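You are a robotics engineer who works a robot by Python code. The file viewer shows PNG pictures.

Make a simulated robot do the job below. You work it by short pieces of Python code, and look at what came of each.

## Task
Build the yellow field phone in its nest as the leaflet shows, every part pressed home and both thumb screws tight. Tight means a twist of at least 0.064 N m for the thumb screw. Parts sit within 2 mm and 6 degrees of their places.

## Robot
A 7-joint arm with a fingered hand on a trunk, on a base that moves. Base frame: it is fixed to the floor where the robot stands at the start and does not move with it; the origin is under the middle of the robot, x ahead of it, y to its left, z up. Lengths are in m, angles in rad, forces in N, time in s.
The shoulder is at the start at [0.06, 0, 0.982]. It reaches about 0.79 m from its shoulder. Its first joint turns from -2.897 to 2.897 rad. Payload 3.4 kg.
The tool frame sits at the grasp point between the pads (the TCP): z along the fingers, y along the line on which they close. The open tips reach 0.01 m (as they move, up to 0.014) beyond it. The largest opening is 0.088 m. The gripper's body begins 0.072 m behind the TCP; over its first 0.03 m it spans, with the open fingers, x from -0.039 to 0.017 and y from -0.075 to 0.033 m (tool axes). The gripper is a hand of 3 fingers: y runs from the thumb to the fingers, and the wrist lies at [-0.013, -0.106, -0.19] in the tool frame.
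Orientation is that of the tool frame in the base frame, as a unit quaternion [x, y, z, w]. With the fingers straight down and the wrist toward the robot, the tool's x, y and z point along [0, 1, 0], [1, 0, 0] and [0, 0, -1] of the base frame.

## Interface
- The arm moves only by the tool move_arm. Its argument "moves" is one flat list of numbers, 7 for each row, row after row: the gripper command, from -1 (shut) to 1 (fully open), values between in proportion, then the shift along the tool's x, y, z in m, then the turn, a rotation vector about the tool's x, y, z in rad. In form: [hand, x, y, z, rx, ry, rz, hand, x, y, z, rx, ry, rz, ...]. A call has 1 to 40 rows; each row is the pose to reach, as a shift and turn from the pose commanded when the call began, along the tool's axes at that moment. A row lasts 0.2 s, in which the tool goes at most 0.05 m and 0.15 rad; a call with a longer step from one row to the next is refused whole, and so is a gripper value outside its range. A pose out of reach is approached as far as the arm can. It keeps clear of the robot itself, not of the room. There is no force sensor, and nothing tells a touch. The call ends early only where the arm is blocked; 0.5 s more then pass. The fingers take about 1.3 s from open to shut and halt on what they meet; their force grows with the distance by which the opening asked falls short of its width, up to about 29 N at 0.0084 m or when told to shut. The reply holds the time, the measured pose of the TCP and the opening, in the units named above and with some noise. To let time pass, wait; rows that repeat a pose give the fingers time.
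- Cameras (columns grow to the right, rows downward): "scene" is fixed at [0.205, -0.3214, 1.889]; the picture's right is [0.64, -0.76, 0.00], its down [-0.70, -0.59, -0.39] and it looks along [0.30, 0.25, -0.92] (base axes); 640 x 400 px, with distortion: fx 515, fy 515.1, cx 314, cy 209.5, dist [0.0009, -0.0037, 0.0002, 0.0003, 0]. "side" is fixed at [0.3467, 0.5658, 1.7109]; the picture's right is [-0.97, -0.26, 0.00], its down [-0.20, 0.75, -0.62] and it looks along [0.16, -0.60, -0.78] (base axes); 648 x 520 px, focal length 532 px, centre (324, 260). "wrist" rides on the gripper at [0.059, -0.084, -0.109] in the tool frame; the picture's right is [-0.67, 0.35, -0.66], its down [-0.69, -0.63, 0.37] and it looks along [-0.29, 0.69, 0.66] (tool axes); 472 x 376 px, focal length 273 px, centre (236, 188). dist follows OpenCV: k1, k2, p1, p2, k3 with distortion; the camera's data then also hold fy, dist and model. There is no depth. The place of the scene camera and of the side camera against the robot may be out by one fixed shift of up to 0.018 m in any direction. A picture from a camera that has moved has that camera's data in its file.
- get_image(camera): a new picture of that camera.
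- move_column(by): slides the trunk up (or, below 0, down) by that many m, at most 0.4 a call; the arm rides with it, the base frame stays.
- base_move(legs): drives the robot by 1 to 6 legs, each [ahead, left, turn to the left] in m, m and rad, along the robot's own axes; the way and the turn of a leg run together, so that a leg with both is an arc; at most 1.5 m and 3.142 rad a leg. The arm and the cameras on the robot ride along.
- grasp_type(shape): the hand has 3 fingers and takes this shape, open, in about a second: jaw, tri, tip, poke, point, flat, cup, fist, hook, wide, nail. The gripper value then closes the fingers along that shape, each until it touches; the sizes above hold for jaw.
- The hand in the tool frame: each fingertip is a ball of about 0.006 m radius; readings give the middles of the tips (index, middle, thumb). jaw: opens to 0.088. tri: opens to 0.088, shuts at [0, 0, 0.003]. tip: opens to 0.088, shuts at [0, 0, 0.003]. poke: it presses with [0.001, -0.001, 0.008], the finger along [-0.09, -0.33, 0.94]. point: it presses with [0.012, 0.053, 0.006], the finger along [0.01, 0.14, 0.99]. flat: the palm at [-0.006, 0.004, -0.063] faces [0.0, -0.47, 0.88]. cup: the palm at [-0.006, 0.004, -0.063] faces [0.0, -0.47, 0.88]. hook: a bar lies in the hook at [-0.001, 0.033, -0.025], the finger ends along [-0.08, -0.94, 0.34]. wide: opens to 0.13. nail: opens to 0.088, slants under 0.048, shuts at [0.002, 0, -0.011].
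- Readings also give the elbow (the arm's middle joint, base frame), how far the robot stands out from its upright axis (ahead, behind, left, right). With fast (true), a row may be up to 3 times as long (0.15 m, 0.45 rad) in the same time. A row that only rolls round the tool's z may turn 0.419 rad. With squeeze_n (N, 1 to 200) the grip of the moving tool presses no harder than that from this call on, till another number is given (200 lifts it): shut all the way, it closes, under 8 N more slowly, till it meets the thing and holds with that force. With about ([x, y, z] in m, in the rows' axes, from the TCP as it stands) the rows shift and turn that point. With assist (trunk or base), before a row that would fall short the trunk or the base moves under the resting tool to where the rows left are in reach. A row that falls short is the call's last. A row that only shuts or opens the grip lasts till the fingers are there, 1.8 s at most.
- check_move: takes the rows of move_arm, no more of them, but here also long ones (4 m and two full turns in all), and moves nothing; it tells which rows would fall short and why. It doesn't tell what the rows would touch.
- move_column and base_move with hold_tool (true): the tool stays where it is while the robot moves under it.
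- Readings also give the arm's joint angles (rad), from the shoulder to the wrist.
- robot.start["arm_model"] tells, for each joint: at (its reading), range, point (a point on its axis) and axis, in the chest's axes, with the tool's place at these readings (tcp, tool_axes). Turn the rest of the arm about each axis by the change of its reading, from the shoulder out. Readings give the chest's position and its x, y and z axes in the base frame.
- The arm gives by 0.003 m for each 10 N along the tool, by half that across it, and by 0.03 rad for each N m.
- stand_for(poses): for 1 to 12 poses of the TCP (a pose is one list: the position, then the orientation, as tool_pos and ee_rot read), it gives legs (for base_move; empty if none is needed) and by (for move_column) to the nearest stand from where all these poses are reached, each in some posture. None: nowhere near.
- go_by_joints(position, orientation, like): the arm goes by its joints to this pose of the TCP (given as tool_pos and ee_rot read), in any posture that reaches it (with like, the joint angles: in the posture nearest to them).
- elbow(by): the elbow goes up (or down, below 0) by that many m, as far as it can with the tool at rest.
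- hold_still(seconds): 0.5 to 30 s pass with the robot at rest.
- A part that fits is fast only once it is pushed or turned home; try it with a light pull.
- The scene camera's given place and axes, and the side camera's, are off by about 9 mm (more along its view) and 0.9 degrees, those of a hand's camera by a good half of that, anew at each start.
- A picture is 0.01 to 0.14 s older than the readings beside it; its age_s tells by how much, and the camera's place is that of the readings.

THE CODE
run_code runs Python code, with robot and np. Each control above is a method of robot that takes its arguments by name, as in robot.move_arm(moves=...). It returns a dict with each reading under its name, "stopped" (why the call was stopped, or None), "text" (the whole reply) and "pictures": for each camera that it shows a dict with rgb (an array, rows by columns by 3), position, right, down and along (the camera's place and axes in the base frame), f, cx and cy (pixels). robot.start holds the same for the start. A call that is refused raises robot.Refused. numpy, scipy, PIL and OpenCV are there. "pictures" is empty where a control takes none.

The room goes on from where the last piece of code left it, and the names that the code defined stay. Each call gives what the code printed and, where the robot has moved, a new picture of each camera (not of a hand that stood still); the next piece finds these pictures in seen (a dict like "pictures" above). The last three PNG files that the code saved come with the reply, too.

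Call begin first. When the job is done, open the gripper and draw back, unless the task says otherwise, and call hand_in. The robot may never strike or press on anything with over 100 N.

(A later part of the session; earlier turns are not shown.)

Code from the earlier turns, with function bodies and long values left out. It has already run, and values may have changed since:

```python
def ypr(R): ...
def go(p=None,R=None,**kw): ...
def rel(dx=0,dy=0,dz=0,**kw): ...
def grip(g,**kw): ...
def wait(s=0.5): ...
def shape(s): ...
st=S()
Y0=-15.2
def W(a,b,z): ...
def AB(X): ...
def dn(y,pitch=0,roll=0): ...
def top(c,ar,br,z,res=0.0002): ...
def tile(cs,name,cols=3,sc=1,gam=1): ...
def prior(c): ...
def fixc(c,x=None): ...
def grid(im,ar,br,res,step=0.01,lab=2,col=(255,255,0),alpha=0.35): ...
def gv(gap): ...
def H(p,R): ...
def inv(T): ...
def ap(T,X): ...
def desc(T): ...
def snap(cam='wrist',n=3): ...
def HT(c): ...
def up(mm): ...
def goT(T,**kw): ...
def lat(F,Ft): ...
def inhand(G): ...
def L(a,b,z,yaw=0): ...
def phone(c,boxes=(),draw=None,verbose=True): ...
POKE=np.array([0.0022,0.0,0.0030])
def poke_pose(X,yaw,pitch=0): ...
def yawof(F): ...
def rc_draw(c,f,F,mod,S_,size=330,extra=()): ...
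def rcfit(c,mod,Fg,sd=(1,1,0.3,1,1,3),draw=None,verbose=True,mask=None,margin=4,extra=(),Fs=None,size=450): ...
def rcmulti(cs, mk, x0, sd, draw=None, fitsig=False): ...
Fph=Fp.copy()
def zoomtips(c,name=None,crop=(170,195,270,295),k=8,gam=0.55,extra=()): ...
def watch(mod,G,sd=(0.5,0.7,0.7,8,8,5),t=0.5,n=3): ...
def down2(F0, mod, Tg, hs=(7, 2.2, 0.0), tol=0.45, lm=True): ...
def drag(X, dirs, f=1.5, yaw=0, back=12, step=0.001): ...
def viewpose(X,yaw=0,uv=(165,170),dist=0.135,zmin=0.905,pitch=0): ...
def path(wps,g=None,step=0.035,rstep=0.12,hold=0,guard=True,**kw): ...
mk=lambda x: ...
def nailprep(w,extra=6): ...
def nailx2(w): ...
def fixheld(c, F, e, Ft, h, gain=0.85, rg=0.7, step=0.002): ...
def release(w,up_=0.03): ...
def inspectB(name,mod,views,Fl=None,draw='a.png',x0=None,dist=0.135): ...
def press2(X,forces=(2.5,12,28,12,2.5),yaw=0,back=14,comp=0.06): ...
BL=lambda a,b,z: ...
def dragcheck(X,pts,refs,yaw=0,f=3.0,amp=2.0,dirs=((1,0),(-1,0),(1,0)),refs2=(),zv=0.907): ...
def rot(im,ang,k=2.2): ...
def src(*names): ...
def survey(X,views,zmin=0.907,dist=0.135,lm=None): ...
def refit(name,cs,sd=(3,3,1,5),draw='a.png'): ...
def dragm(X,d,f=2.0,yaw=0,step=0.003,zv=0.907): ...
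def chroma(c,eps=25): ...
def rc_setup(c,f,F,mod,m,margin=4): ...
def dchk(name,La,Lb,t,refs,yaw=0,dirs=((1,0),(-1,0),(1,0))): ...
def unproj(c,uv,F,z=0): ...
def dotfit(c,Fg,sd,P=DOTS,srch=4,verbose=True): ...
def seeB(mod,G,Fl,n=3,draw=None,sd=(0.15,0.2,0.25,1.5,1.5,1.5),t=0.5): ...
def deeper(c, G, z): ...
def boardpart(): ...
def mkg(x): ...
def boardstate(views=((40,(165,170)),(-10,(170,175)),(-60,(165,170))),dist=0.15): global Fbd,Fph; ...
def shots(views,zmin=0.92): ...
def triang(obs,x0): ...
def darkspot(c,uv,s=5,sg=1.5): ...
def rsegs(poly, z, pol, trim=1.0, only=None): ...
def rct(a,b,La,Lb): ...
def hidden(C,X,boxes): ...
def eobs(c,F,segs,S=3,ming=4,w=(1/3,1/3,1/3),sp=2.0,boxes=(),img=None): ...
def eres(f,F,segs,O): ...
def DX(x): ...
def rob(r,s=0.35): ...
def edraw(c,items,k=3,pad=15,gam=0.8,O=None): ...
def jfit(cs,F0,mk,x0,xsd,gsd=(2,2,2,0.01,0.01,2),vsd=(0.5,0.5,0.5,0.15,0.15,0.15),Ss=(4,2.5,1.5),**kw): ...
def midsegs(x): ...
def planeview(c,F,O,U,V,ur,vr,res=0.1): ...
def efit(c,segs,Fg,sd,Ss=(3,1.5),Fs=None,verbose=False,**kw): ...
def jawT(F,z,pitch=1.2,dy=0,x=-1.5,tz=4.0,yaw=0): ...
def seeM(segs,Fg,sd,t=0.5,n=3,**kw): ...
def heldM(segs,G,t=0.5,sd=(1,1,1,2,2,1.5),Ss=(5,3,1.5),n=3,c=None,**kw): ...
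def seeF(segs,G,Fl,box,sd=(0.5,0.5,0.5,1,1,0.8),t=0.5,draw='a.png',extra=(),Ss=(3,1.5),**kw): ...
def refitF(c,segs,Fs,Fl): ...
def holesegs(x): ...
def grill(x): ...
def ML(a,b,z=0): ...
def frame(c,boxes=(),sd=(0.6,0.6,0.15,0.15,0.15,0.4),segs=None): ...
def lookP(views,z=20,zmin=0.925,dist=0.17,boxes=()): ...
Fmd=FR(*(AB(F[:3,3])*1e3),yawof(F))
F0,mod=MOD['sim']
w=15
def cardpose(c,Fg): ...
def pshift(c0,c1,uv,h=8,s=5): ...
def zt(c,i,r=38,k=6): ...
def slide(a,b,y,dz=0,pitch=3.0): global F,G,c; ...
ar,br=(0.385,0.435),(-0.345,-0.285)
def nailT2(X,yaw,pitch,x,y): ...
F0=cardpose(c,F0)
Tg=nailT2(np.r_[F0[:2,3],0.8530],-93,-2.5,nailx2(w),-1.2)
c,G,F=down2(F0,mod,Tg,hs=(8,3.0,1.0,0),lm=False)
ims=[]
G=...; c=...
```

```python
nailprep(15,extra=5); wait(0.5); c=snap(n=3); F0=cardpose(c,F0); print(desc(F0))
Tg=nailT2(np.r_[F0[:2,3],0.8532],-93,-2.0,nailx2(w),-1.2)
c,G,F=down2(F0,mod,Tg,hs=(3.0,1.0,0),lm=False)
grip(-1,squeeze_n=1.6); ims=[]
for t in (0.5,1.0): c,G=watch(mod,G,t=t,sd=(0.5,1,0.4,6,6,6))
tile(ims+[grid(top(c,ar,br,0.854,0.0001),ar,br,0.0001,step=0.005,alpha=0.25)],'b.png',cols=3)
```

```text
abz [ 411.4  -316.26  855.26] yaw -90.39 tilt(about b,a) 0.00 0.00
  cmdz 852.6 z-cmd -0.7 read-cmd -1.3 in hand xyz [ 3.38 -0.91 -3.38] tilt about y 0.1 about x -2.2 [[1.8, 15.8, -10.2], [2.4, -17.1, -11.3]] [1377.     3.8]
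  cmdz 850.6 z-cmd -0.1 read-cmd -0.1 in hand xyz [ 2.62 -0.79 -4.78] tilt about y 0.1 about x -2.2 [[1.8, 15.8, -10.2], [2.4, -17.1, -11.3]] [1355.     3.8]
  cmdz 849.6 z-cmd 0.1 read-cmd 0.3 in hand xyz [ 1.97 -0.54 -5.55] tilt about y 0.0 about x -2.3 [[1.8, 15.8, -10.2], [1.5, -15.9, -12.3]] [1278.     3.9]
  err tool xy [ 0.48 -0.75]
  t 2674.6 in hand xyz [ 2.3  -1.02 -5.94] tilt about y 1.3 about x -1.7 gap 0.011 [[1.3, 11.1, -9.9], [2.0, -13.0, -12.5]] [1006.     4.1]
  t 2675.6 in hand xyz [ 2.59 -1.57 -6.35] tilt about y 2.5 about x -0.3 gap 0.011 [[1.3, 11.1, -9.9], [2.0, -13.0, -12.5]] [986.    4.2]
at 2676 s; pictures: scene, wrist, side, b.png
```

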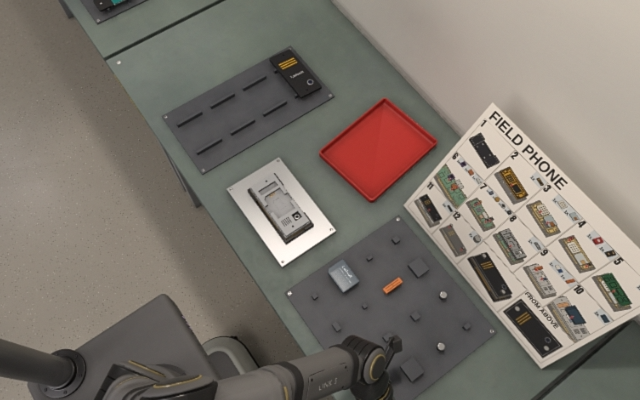

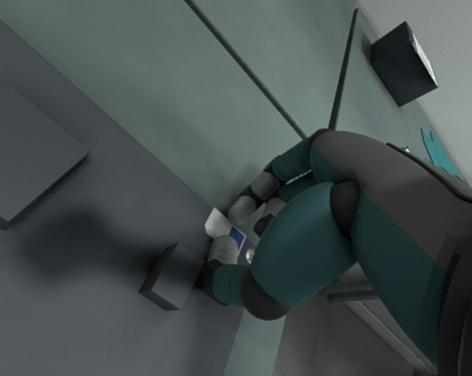

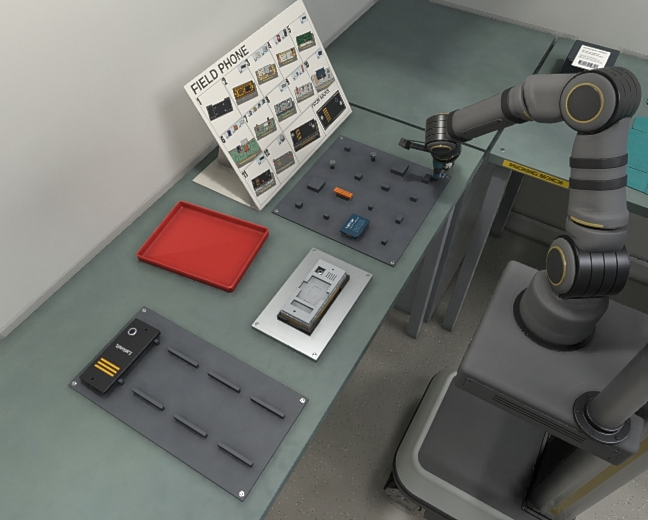

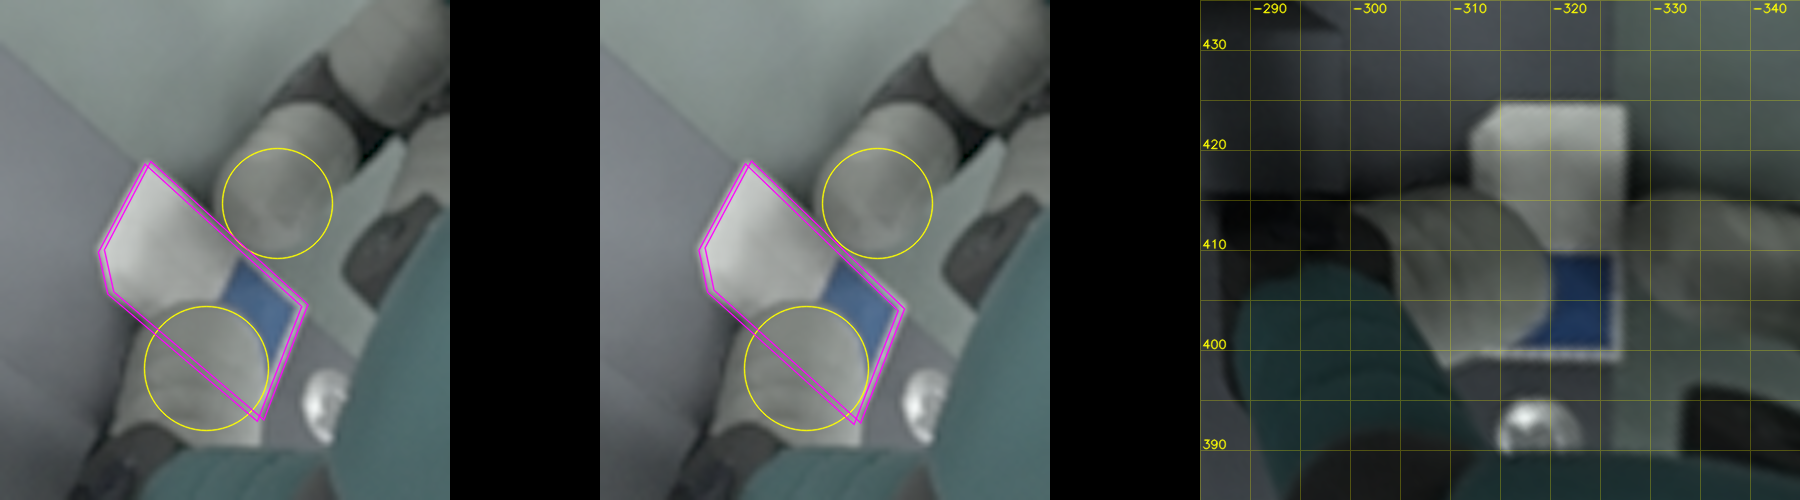

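```python
ims=[]; go(st.p+W(0,-0.0028,0),step=0.001); c,G=watch(mod,G,sd=(0.4,0.8,0.3,6,6,5))
if st.last['finger_gap']>0.006:
    rel(dz=0.003,step=0.001)
    for t in (0.5,1.0): c,G=watch(mod,G,t=t,sd=(0.4,0.5,0.6,8,8,5))
tile(ims,'b.png',cols=3)
```

```text
t 2677.3 in hand xyz [ 2.88 -2.68 -6.18] tilt about y -0.3 about x 2.2 gap 0.0087 [[3.0, 8.4, -9.5], [1.6, -14.7, -11.6]] [1046.     4.4]
  t 2678.8 in hand xyz [ 3.03 -3.12 -6.33] tilt about y 0.3 about x 1.5 gap 0.0086 [[3.0, 8.4, -9.5], [1.6, -14.7, -11.6]] [1047.     4.4]
  t 2679.8 in hand xyz [ 3.2  -3.44 -6.73] tilt about y 0.6 about x 1.9 gap 0.0086 [[3.0, 8.4, -9.5], [1.6, -14.7, -11.6]] [1032.     4.4]
at 2680 s; pictures: scene, wrist, side, b.png
```

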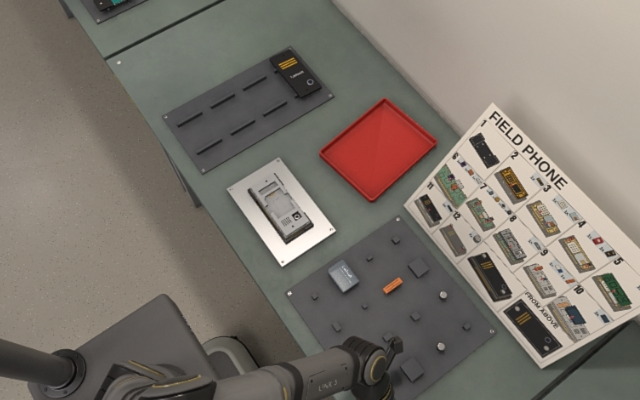

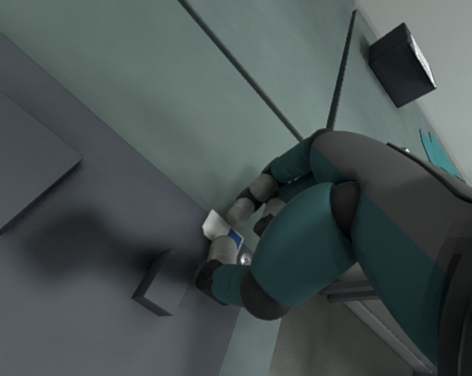

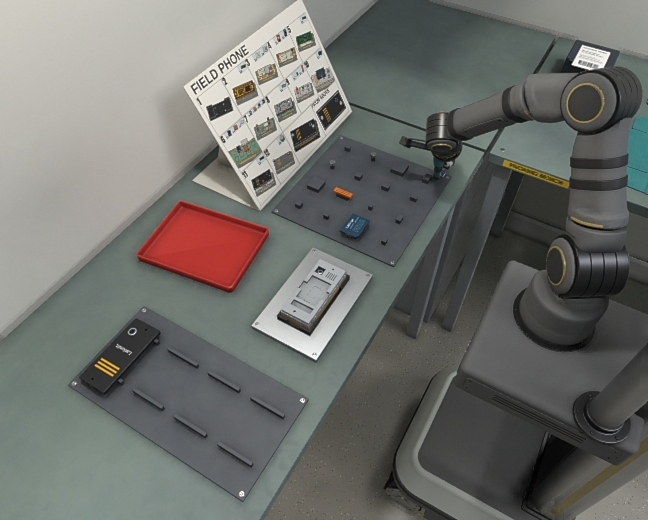

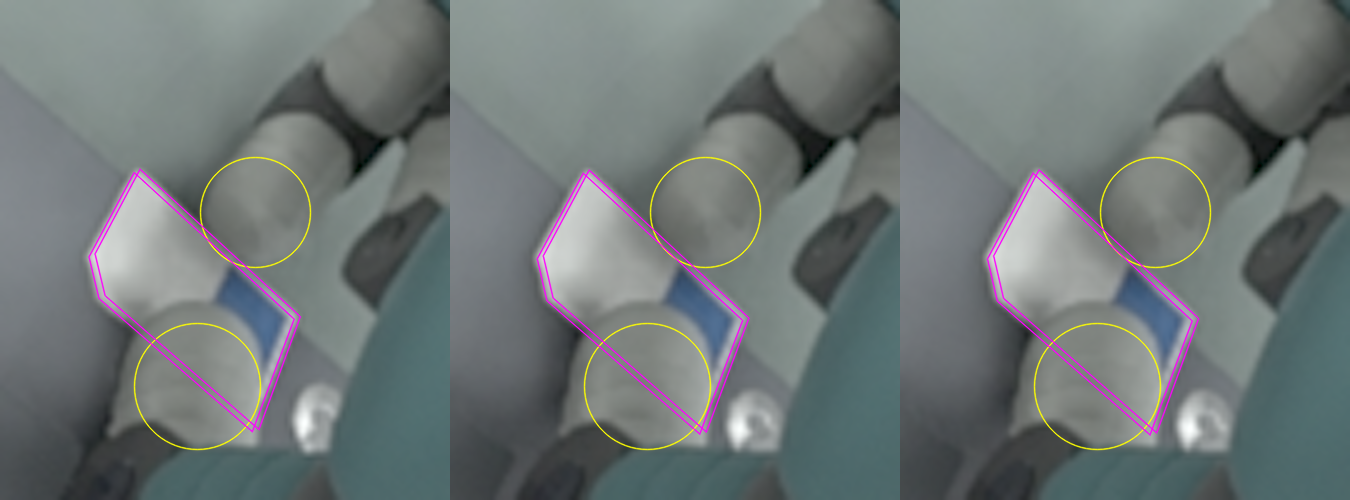

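```python
G=deeper(c,G,-5.7); print(inhand(G))
def seeFr(mod,G,Fl,n=3,draw='a.png',sd=(0.15,0.2,0.2,1.5,1.5,1.5),t=0.5,crop=(170,170,290,295)):
    wait(t); c=snap(n=n); La,Lb=np.ptp(mod['poly'],axis=0); th=mod['t']
    Ft=frame(c,boxes=[(HT(c)@G,La+2,Lb+2,-th,0)])@Fl; q0=st.fq
    F=rcfit(c,mod,HT(c)@G,sd=sd,verbose=False,margin=2)
    if draw: zoomtips(c,draw,crop=crop,k=6,gam=0.9,extra=[(F,mod),(Ft,dict(mod,t=0.01))])
    e=lat(F,Ft); e[:2]=(inv(Ft)@F@np.array([0,0,-th/2e3,1]))[:2]*1e3; G2=inv(HT(c))@F
    print('  t',st.last['time_s'],'ab h',e[:3].round(2),'tilt',e[3:5].round(1),'yaw',e[5].round(1),'|',(G2[:3,3]*1e3).round(2),np.round(st.fq,1),'gap',st.last['finger_gap'],'| h-cmd',(AB(c['P']-c['cp'])*1000).round(1),'h-read',(AB(c['P']-prior(c)[0])*1000).round(1),'frame',lat(c['Fmd'],Fmd)[[0,1,2,5]].round(2),np.round(q0,2))
    return c,F,e,Ft
Fl=L(0,2.1,-6); Ft=Fmd@Fl
T_=Ft@inv(G); R_=dn(ypr(T_[:3,:3])[0]-Y0,-1.5); Tg=H((up(9)@Ft)[:3,3]-R_@G[:3,3],R_); print(ypr(R_)-[Y0,0,0],AB(Tg[:3,3]))
path([(np.r_[st.p[:2],0.88],st.R),(np.r_[st.p[:2],0.90],st.R)],step=0.012)
if st.last['finger_gap']>0.006:
    path([(W(0.47,-0.12,0.90),dn(-50,-1.5)),(np.r_[Tg[:2,3],0.90],R_)],step=0.028,rstep=0.12); goT(Tg,step=0.006)
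    c,F,e,Ft=seeFr(mod,G,Fl,sd=(0.2,0.25,0.2,3,3,3))
```

```text
in hand xyz [ 2.68 -2.66 -5.7 ] tilt about y 0.6 about x 1.9
[-1.84 -1.5   0.  ] [0.484  0.1386 0.8895]
  t 2686.8 ab h [0.14 0.76 7.37] tilt [5.3 2. ] yaw 1.0 | [ 3.27 -2.87 -5.36] [895.    2.9] gap 0.0086 | h-cmd [ 0.2  0.2 -1.3] h-read [ 0.4 -0.3 -0.6] frame [-0.2   0.11 -0.01 -0.15] [247.     0.29]
at 2687 s; pictures: scene, wrist, side, a.png
```

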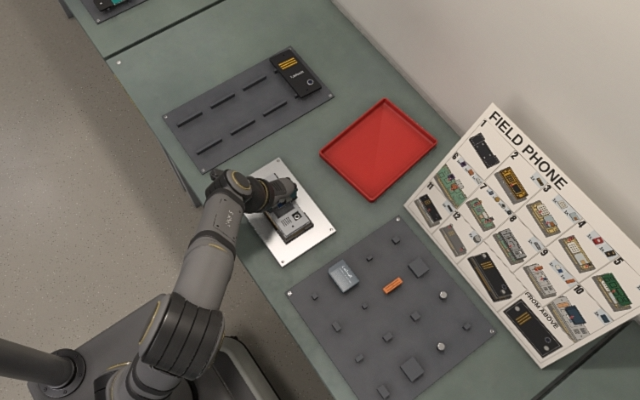

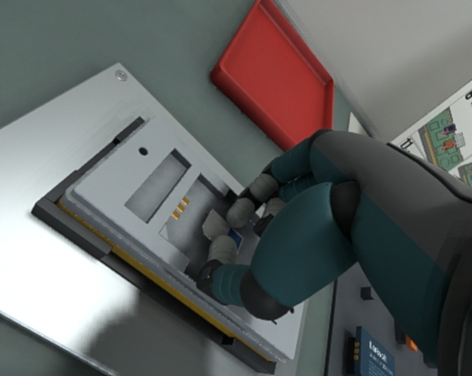

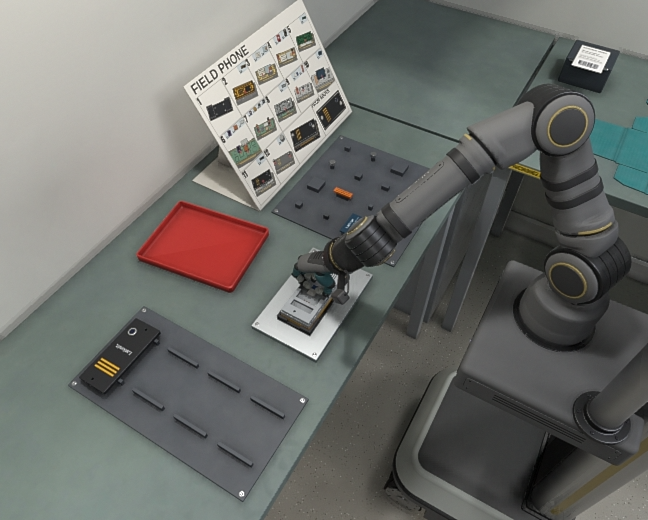

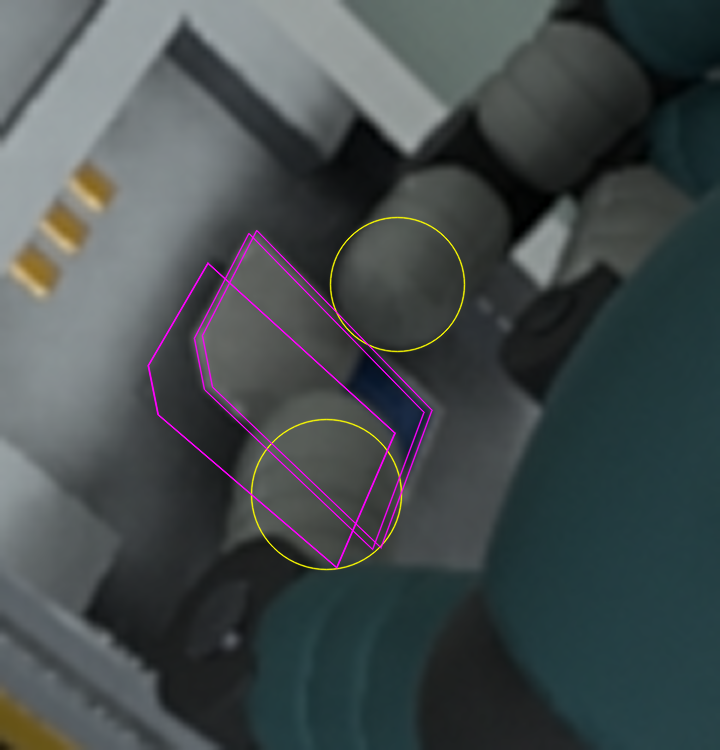

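```python
F=HT(c)@G; e=lat(F,Ft); print(e.round(2))
fixheld(c,F,e,Ft,4.8,gain=0.9,rg=0.0); c,F,e,Ft=seeFr(mod,G,Fl,sd=(0.1,0.1,0.1,1,1,1)); print(lat(HT(c)@G,Ft).round(2),(c['tips']*1e3).round(1).tolist())
grip(gv(0.0145),squeeze_n=200); wait(0.5); rel(dz=0.008,step=0.003); rel(dz=0.028,step=0.012)
shape('poke'); grip(-1,squeeze_n=200)
def inspectF(mod,Fl,views,draw='b.png',x0=None,dist=0.135,sd=(1.5,1.5,1.5,8,8,8),zmin=0.918):
    X=(Fmd@Fl)[:3,3]; cs=[]; La,Lb=np.ptp(mod['poly'],axis=0)
    for y,uv in views:
        p=viewpose(X,y,uv,dist,zmin=zmin); path([(np.r_[st.p[:2],max(st.p[2],zmin)],st.R),(p,dn(y))]); wait(0.5); c=snap(n=3)
        frame(c,boxes=[(Fmd@Fl,La+2,Lb+2,-mod['t'],2)]); T=Fmd@inv(c['Fmd'])@HT(c); c['P'],c['Rt']=T[:3,3],T[:3,:3]; cs.append(c)
    print('  frame',np.round([lat(c['Fmd'],Fmd)[[0,1,5]] for c in cs],2).tolist())
    Ft=Fmd@Fl; mk=lambda x:(Ft@DX(x),mod)
    x,F,_,_=rcmulti(cs,mk,np.zeros(6) if x0 is None else x0,list(sd))
    if draw: tile([rc_draw(c,fixc(c),F,mod,rc_setup(c,fixc(c),F,mod,c['mask'],12),380,[(Ft,mod['poly'],(0,255,255))]) for c in cs],draw,cols=2)
    return cs,x,F
cs,x,F=inspectF(mod,Fl,[(50,(165,170)),(0,(170,180)),(-60,(165,170))])
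```

```text
[0.37 0.12 7.71 0.25 3.05 0.08]
  t 2688.2 ab h [-0.53  0.37  4.73] tilt [0.8 3.2] yaw 0.5 | [ 2.86 -2.75 -5.54] [899.    3.1] gap 0.0085 | h-cmd [-0.3  0.4 -1.1] h-read [ 0.5 -0.6  0.4] frame [-0.23  0.1   0.06 -0.15] [247.     0.31]
[-0.41  0.18  4.89  0.28  3.04  0.07] [[3.0, 8.1, -9.3], [-7.0, -3.0, -41.9], [1.6, -14.7, -11.6]]
  frame [[0.35, 0.17, -0.14], [0.41, 0.16, -0.19], [1.16, -0.0, -0.2]]
[ 0.4   0.38  1.34  0.14 -0.02 -5.76] rms 2.9 3
at 2703 s; pictures: scene, wrist, side, a.png, b.png
```

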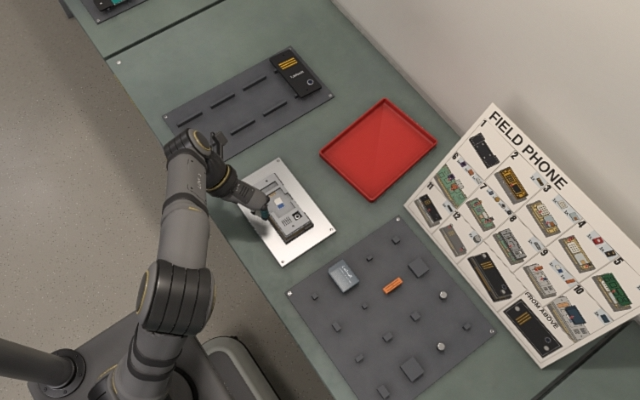

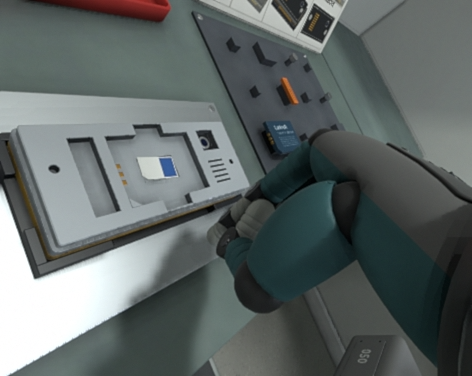

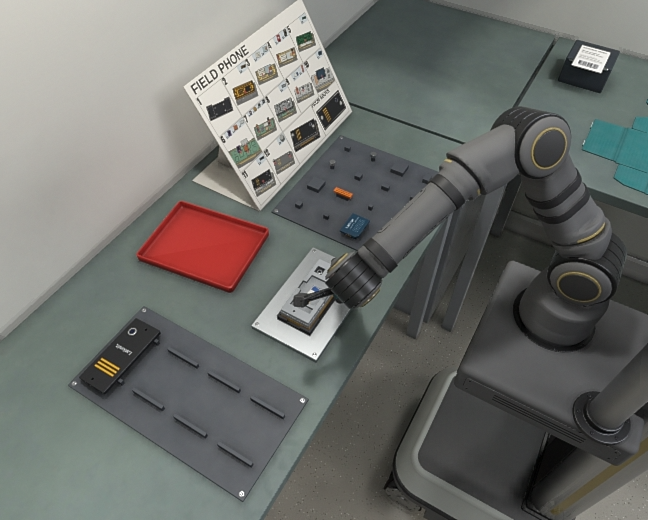

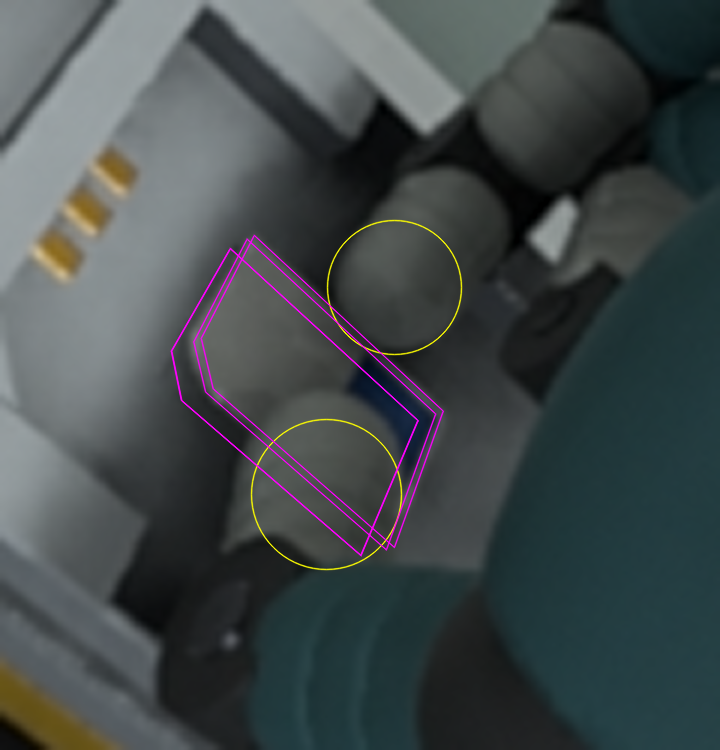

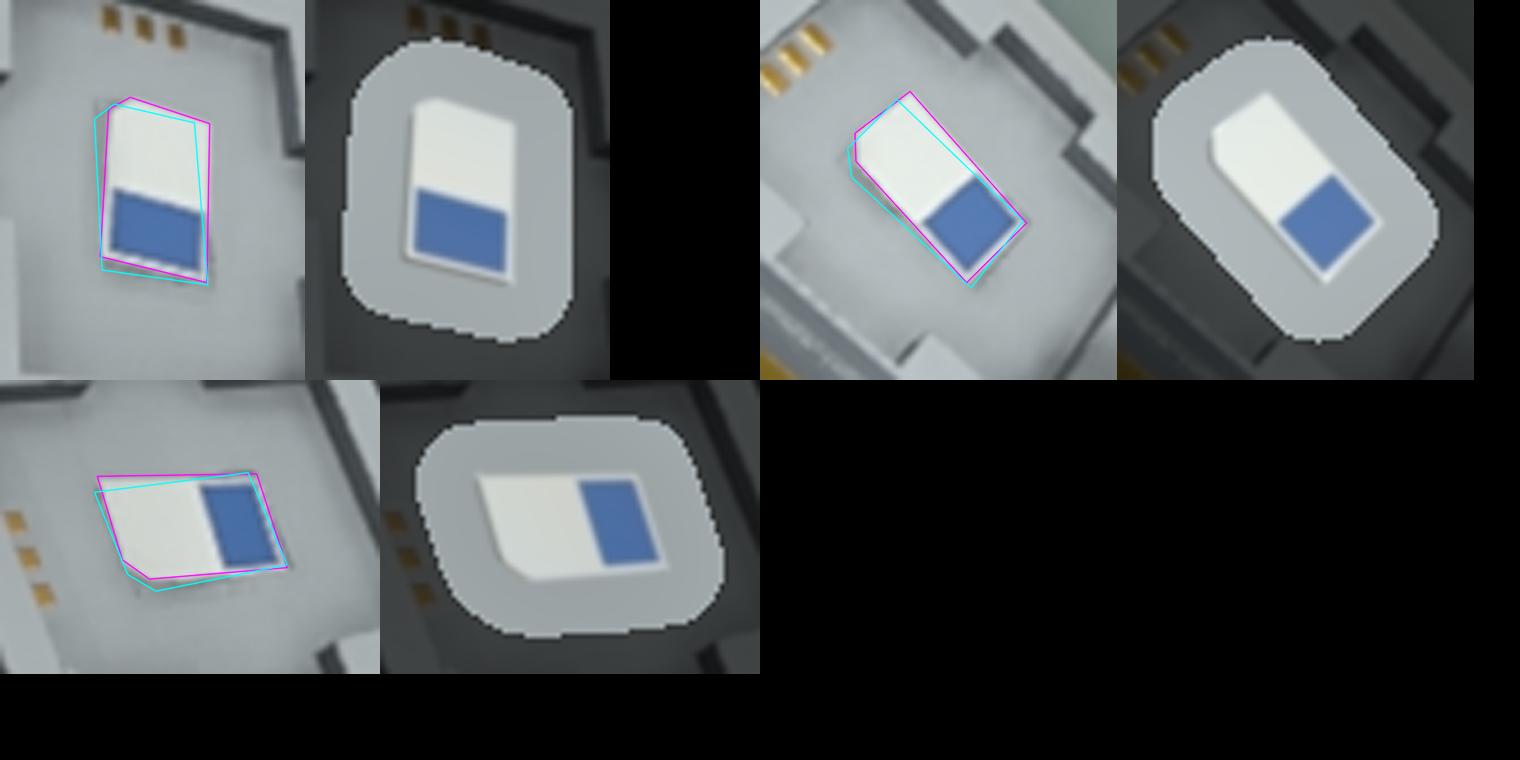

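```python
Xs=(Fmd@Fl)[:3,3]
cs,x,F=inspectF(mod,Fl,[(-60,(165,170)),(0,(165,170)),(50,(165,170))],x0=np.array([0.4,0.4,1.3,0,0,-5.8]))
print(x.round(2)); print(lat(F,Fmd@Fl).round(2))
```

```text
frame [[1.18, -0.03, -0.21], [0.46, 0.12, -0.15], [0.34, 0.05, -0.1]]
[ 0.38  0.39  1.34  0.19  0.05 -5.7 ] rms 2.8 3
[ 0.38  0.39  1.34  0.19  0.05 -5.7 ]
[ 0.38  0.39  1.34  0.19  0.05 -5.7 ]
at 2710 s; pictures: scene, wrist, side, b.png
```

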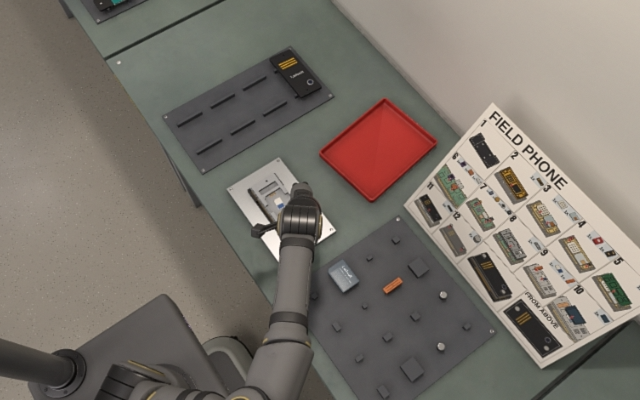

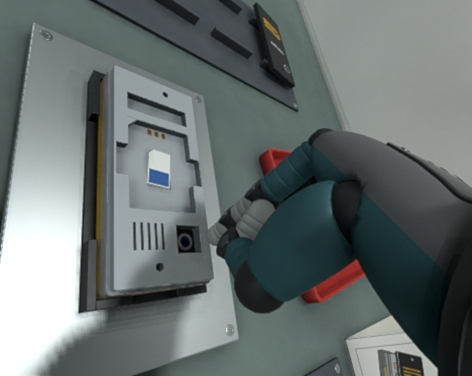

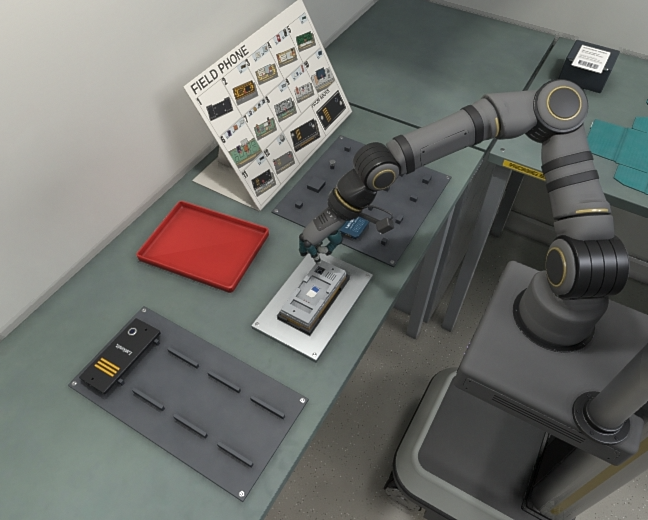

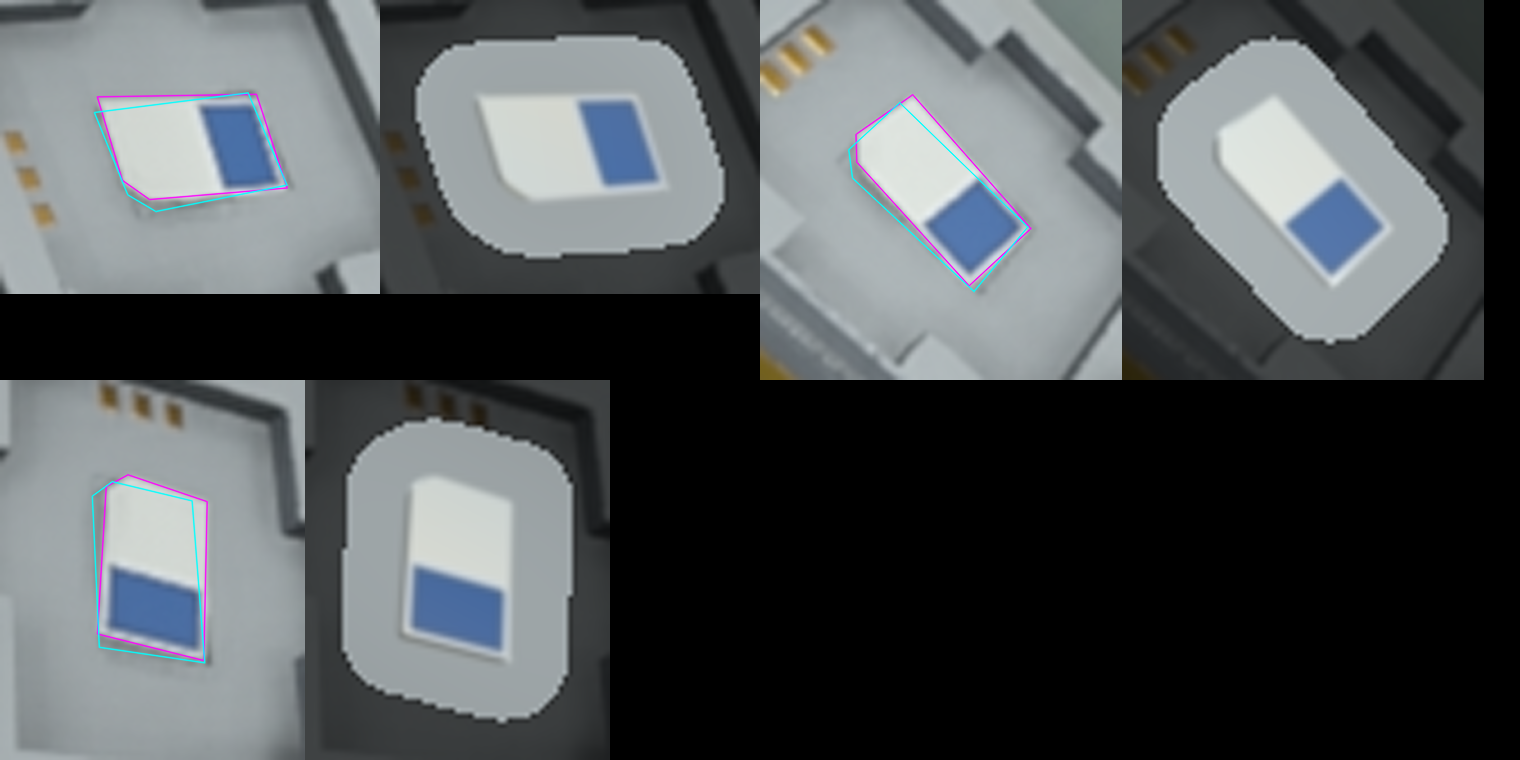

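```python
Fmd=Fmd@L(0.4,0.08,0,-0.13)
def twist(X,steps,f=4,yaw=0,back=14):
    # steps: (da,db,dyaw) from the start, about the fingertip
    Tp=poke_pose(X,yaw,0)
    go(np.r_[Tp[:2,3],max(st.p[2],Tp[2,3]+back/1e3)],Tp[:3,:3]); goT(up(3)@Tp,step=0.006); wait(0.5); c=snap(n=2); phone(c,verbose=False); b=c['P']-c['cp']
    def rep():
        wait(0.5); c=snap(n=2); phone(c,verbose=False)
        print('  tip at',(ap(inv(Fmd),ap(HT(c),POKE))*1e3-[0,0,6]).round(2),'force %.1f N'%((c['P'][2]-c['cp'][2]-b[2])/0.0003),'shell',lat(c['Fph'],Fph)[[0,1,5]].round(2)); return c
    for d in [(0,0,0)]+list(steps):
        T=poke_pose(X+W(d[0],d[1],0)/1e3,yaw+d[2],0)
        go(T[:3,3]-b-[0,0,f*0.0003],T[:3,:3],step=0.0012,rstep=0.03); c=rep()
    rel(dz=0.003,step=0.002); rel(dz=back/1e3,step=0.008)
    return c
print(POKE, ypr(dn(5))[0]-ypr(dn(0))[0], yawof(L(0,0,0,5)))
c=twist(ML(0.4,2.5,-4.65),[(-0.4,-0.4,6)],f=4,yaw=0)
cs,x,F=inspectF(mod,Fl,[(0,(165,170)),(50,(165,170))],x0=np.array([0.2,0.2,1.0,0,0,-3]))
```

```text
[0.0022 0.     0.003 ] 5.0 20.2
  tip at [ 1.11  2.05 -4.88] force 3.2 N shell [-0.09  0.   -0.  ]
  tip at [-0.23  1.83 -4.62] force 4.1 N shell [-0.23  0.   -0.02]
  frame [[0.03, 0.14, -0.01], [-0.06, 0.09, 0.01]]
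[ 1.91  0.28  1.29  1.41 -3.8  -5.62] rms 2.4 2
at 2724 s; pictures: scene, wrist, side, b.png
```

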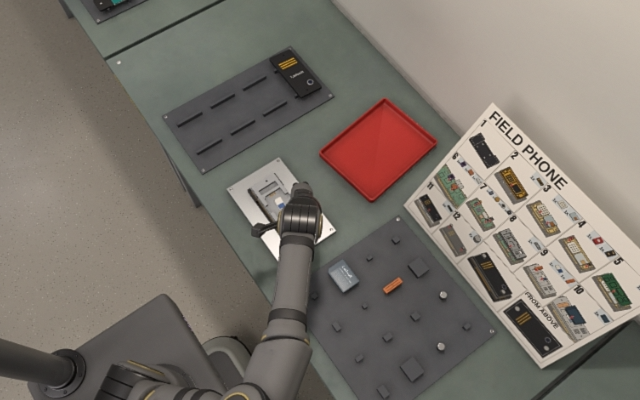

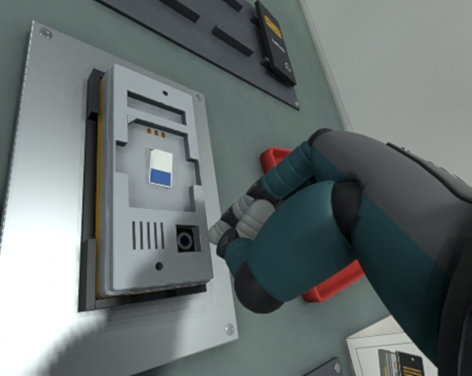

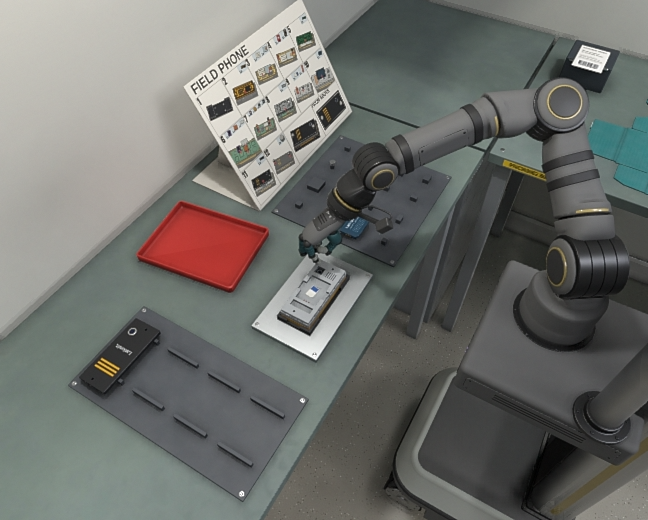

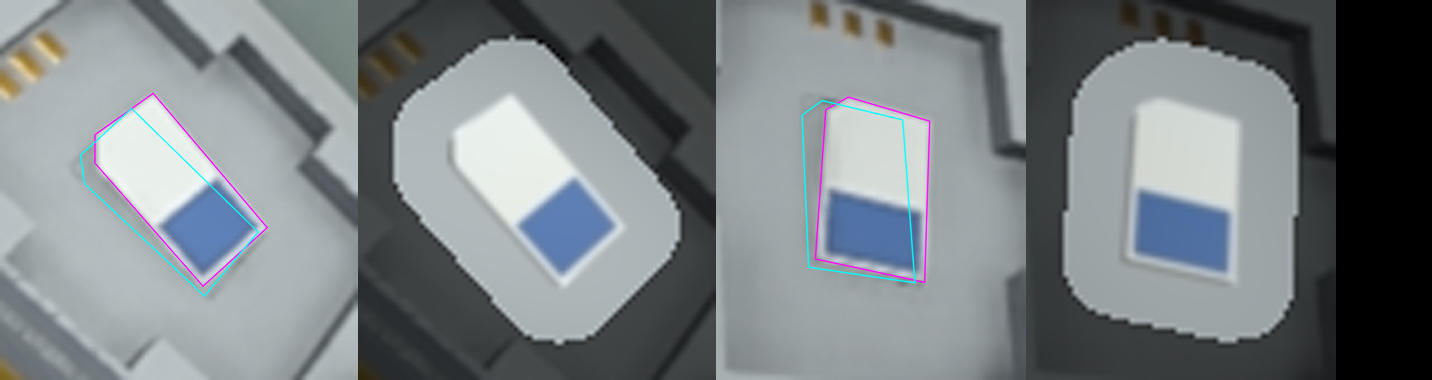

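```python
c=drag(ML(2.5,9.5,-4.7),[(-1.5,-0.2),(-3,-0.4),(-4,-0.5)],f=3,yaw=0)
cs,x,F=inspectF(mod,Fl,[(0,(165,170)),(50,(165,170))],x0=np.array([0.5,0.2,0.8,0,0,-2]))
```

```text
tip at [ 2.4   9.5  19.04] force 5.2 N shell [-0.12  0.   -0.04]
  tip at [ 1.32  9.89 18.06] force 1.9 N shell [-0.15  0.   -0.02]
  tip at [-0.45  9.87 18.17] force 2.3 N shell [-0.15  0.   -0.04]
  tip at [-1.58  9.6  18.7 ] force 4.0 N shell [-0.12  0.   -0.03]
  frame [[0.08, 0.02, -0.03], [-0.05, 0.02, 0.03]]
[ 0.94 -0.61  0.77 -1.09 -3.76 -3.23] rms 2.2 2
at 2739 s; pictures: scene, wrist, side, b.png
```

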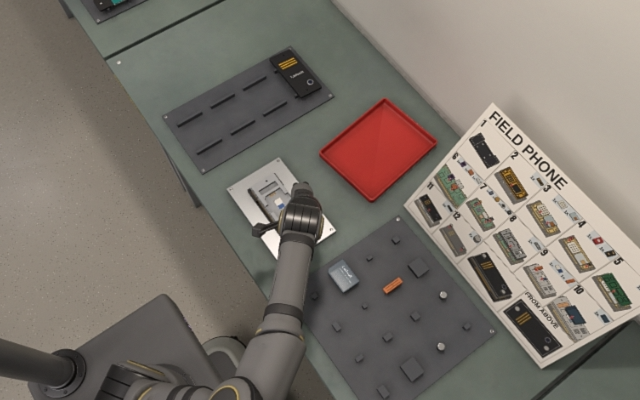

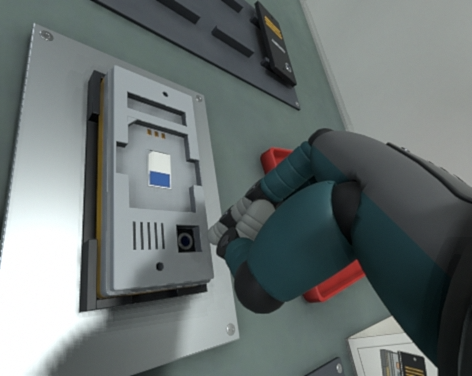

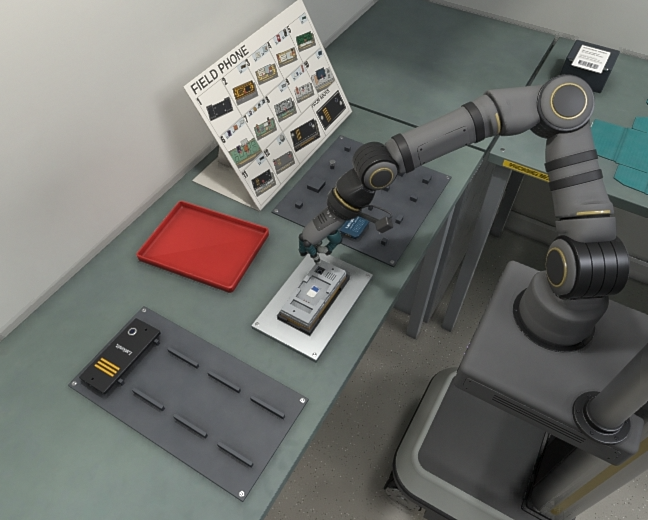

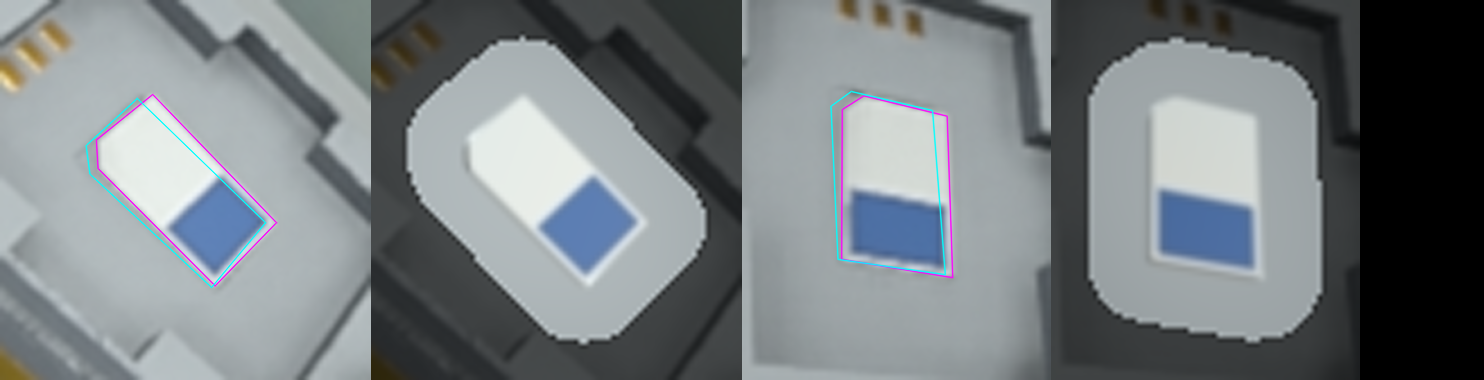

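```python
c=drag(ML(1.0,9.5,-5.1),[(-1.5,0.5),(-3,1.0),(-4,1.2)],f=3,yaw=0)
cs,x,F=inspectF(mod,Fl,[(0,(165,170)),(50,(165,170))],x0=np.array([0.3,0,0.5,0,0,-1]))
```

```text
tip at [ 1.84  9.94 18.78] force 5.7 N shell [-0.09  0.   -0.03]
  tip at [ 0.3  10.4  18.53] force 4.8 N shell [-0.13  0.   -0.  ]
  tip at [-1.44 10.74 18.17] force 3.6 N shell [-0.18  0.    0.  ]
  tip at [-2.34 10.66 18.3 ] force 4.1 N shell [-0.18  0.   -0.01]
  frame [[0.04, 0.28, 0.03], [-0.12, 0.07, 0.07]]
[ 0.83 -0.46  0.69 -1.06 -3.19 -3.05] rms 2.3 2
at 2753 s; pictures: scene, wrist, side, b.png
```

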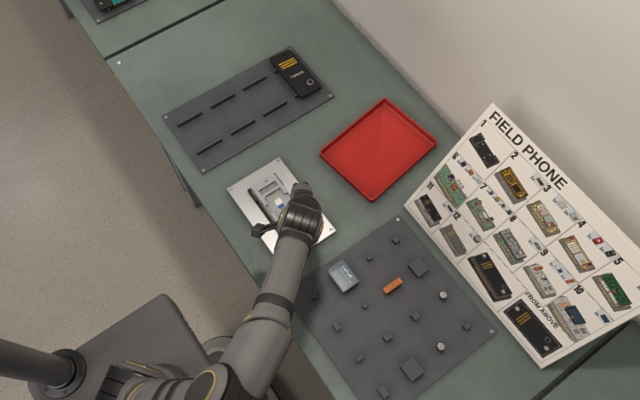

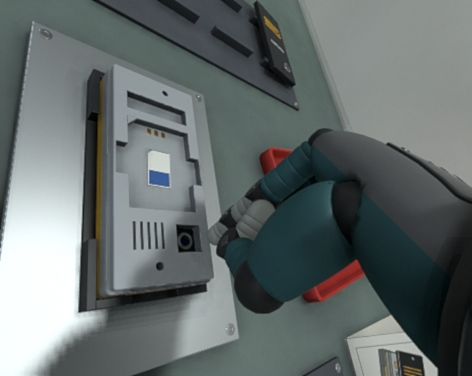

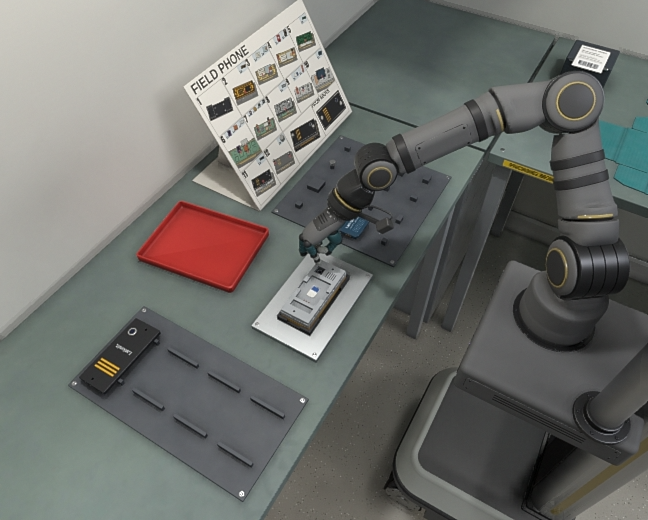

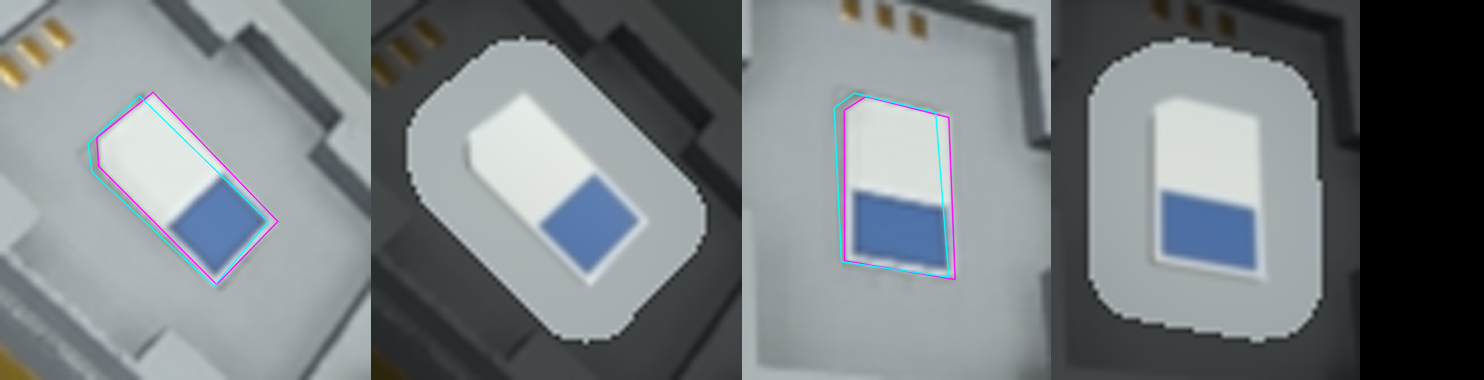

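```python
cs,x,F=inspectF(mod,Fl,[(95,(165,170)),(45,(165,170)),(-15,(165,170)),(-70,(165,170)),(-115,(165,170))],x0=np.array([0.8,-0.4,0.7,-1,-3,-3]),zmin=0.91,dist=0.12)
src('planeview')
```

```text
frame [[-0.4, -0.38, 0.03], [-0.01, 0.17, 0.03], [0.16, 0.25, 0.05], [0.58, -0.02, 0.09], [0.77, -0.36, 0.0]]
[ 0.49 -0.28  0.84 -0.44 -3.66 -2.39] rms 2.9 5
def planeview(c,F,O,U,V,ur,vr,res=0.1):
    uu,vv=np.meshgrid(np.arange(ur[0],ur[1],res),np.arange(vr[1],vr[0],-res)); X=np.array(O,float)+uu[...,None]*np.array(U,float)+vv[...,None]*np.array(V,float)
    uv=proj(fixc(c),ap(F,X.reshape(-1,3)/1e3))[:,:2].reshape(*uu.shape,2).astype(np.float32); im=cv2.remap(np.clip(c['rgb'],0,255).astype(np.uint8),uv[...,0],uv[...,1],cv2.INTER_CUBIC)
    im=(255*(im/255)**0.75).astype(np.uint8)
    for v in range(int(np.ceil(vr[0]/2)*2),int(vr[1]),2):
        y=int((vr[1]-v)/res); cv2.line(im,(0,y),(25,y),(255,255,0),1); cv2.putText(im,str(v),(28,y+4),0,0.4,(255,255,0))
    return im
at 2768 s; pictures: scene, wrist, side, b.png
```

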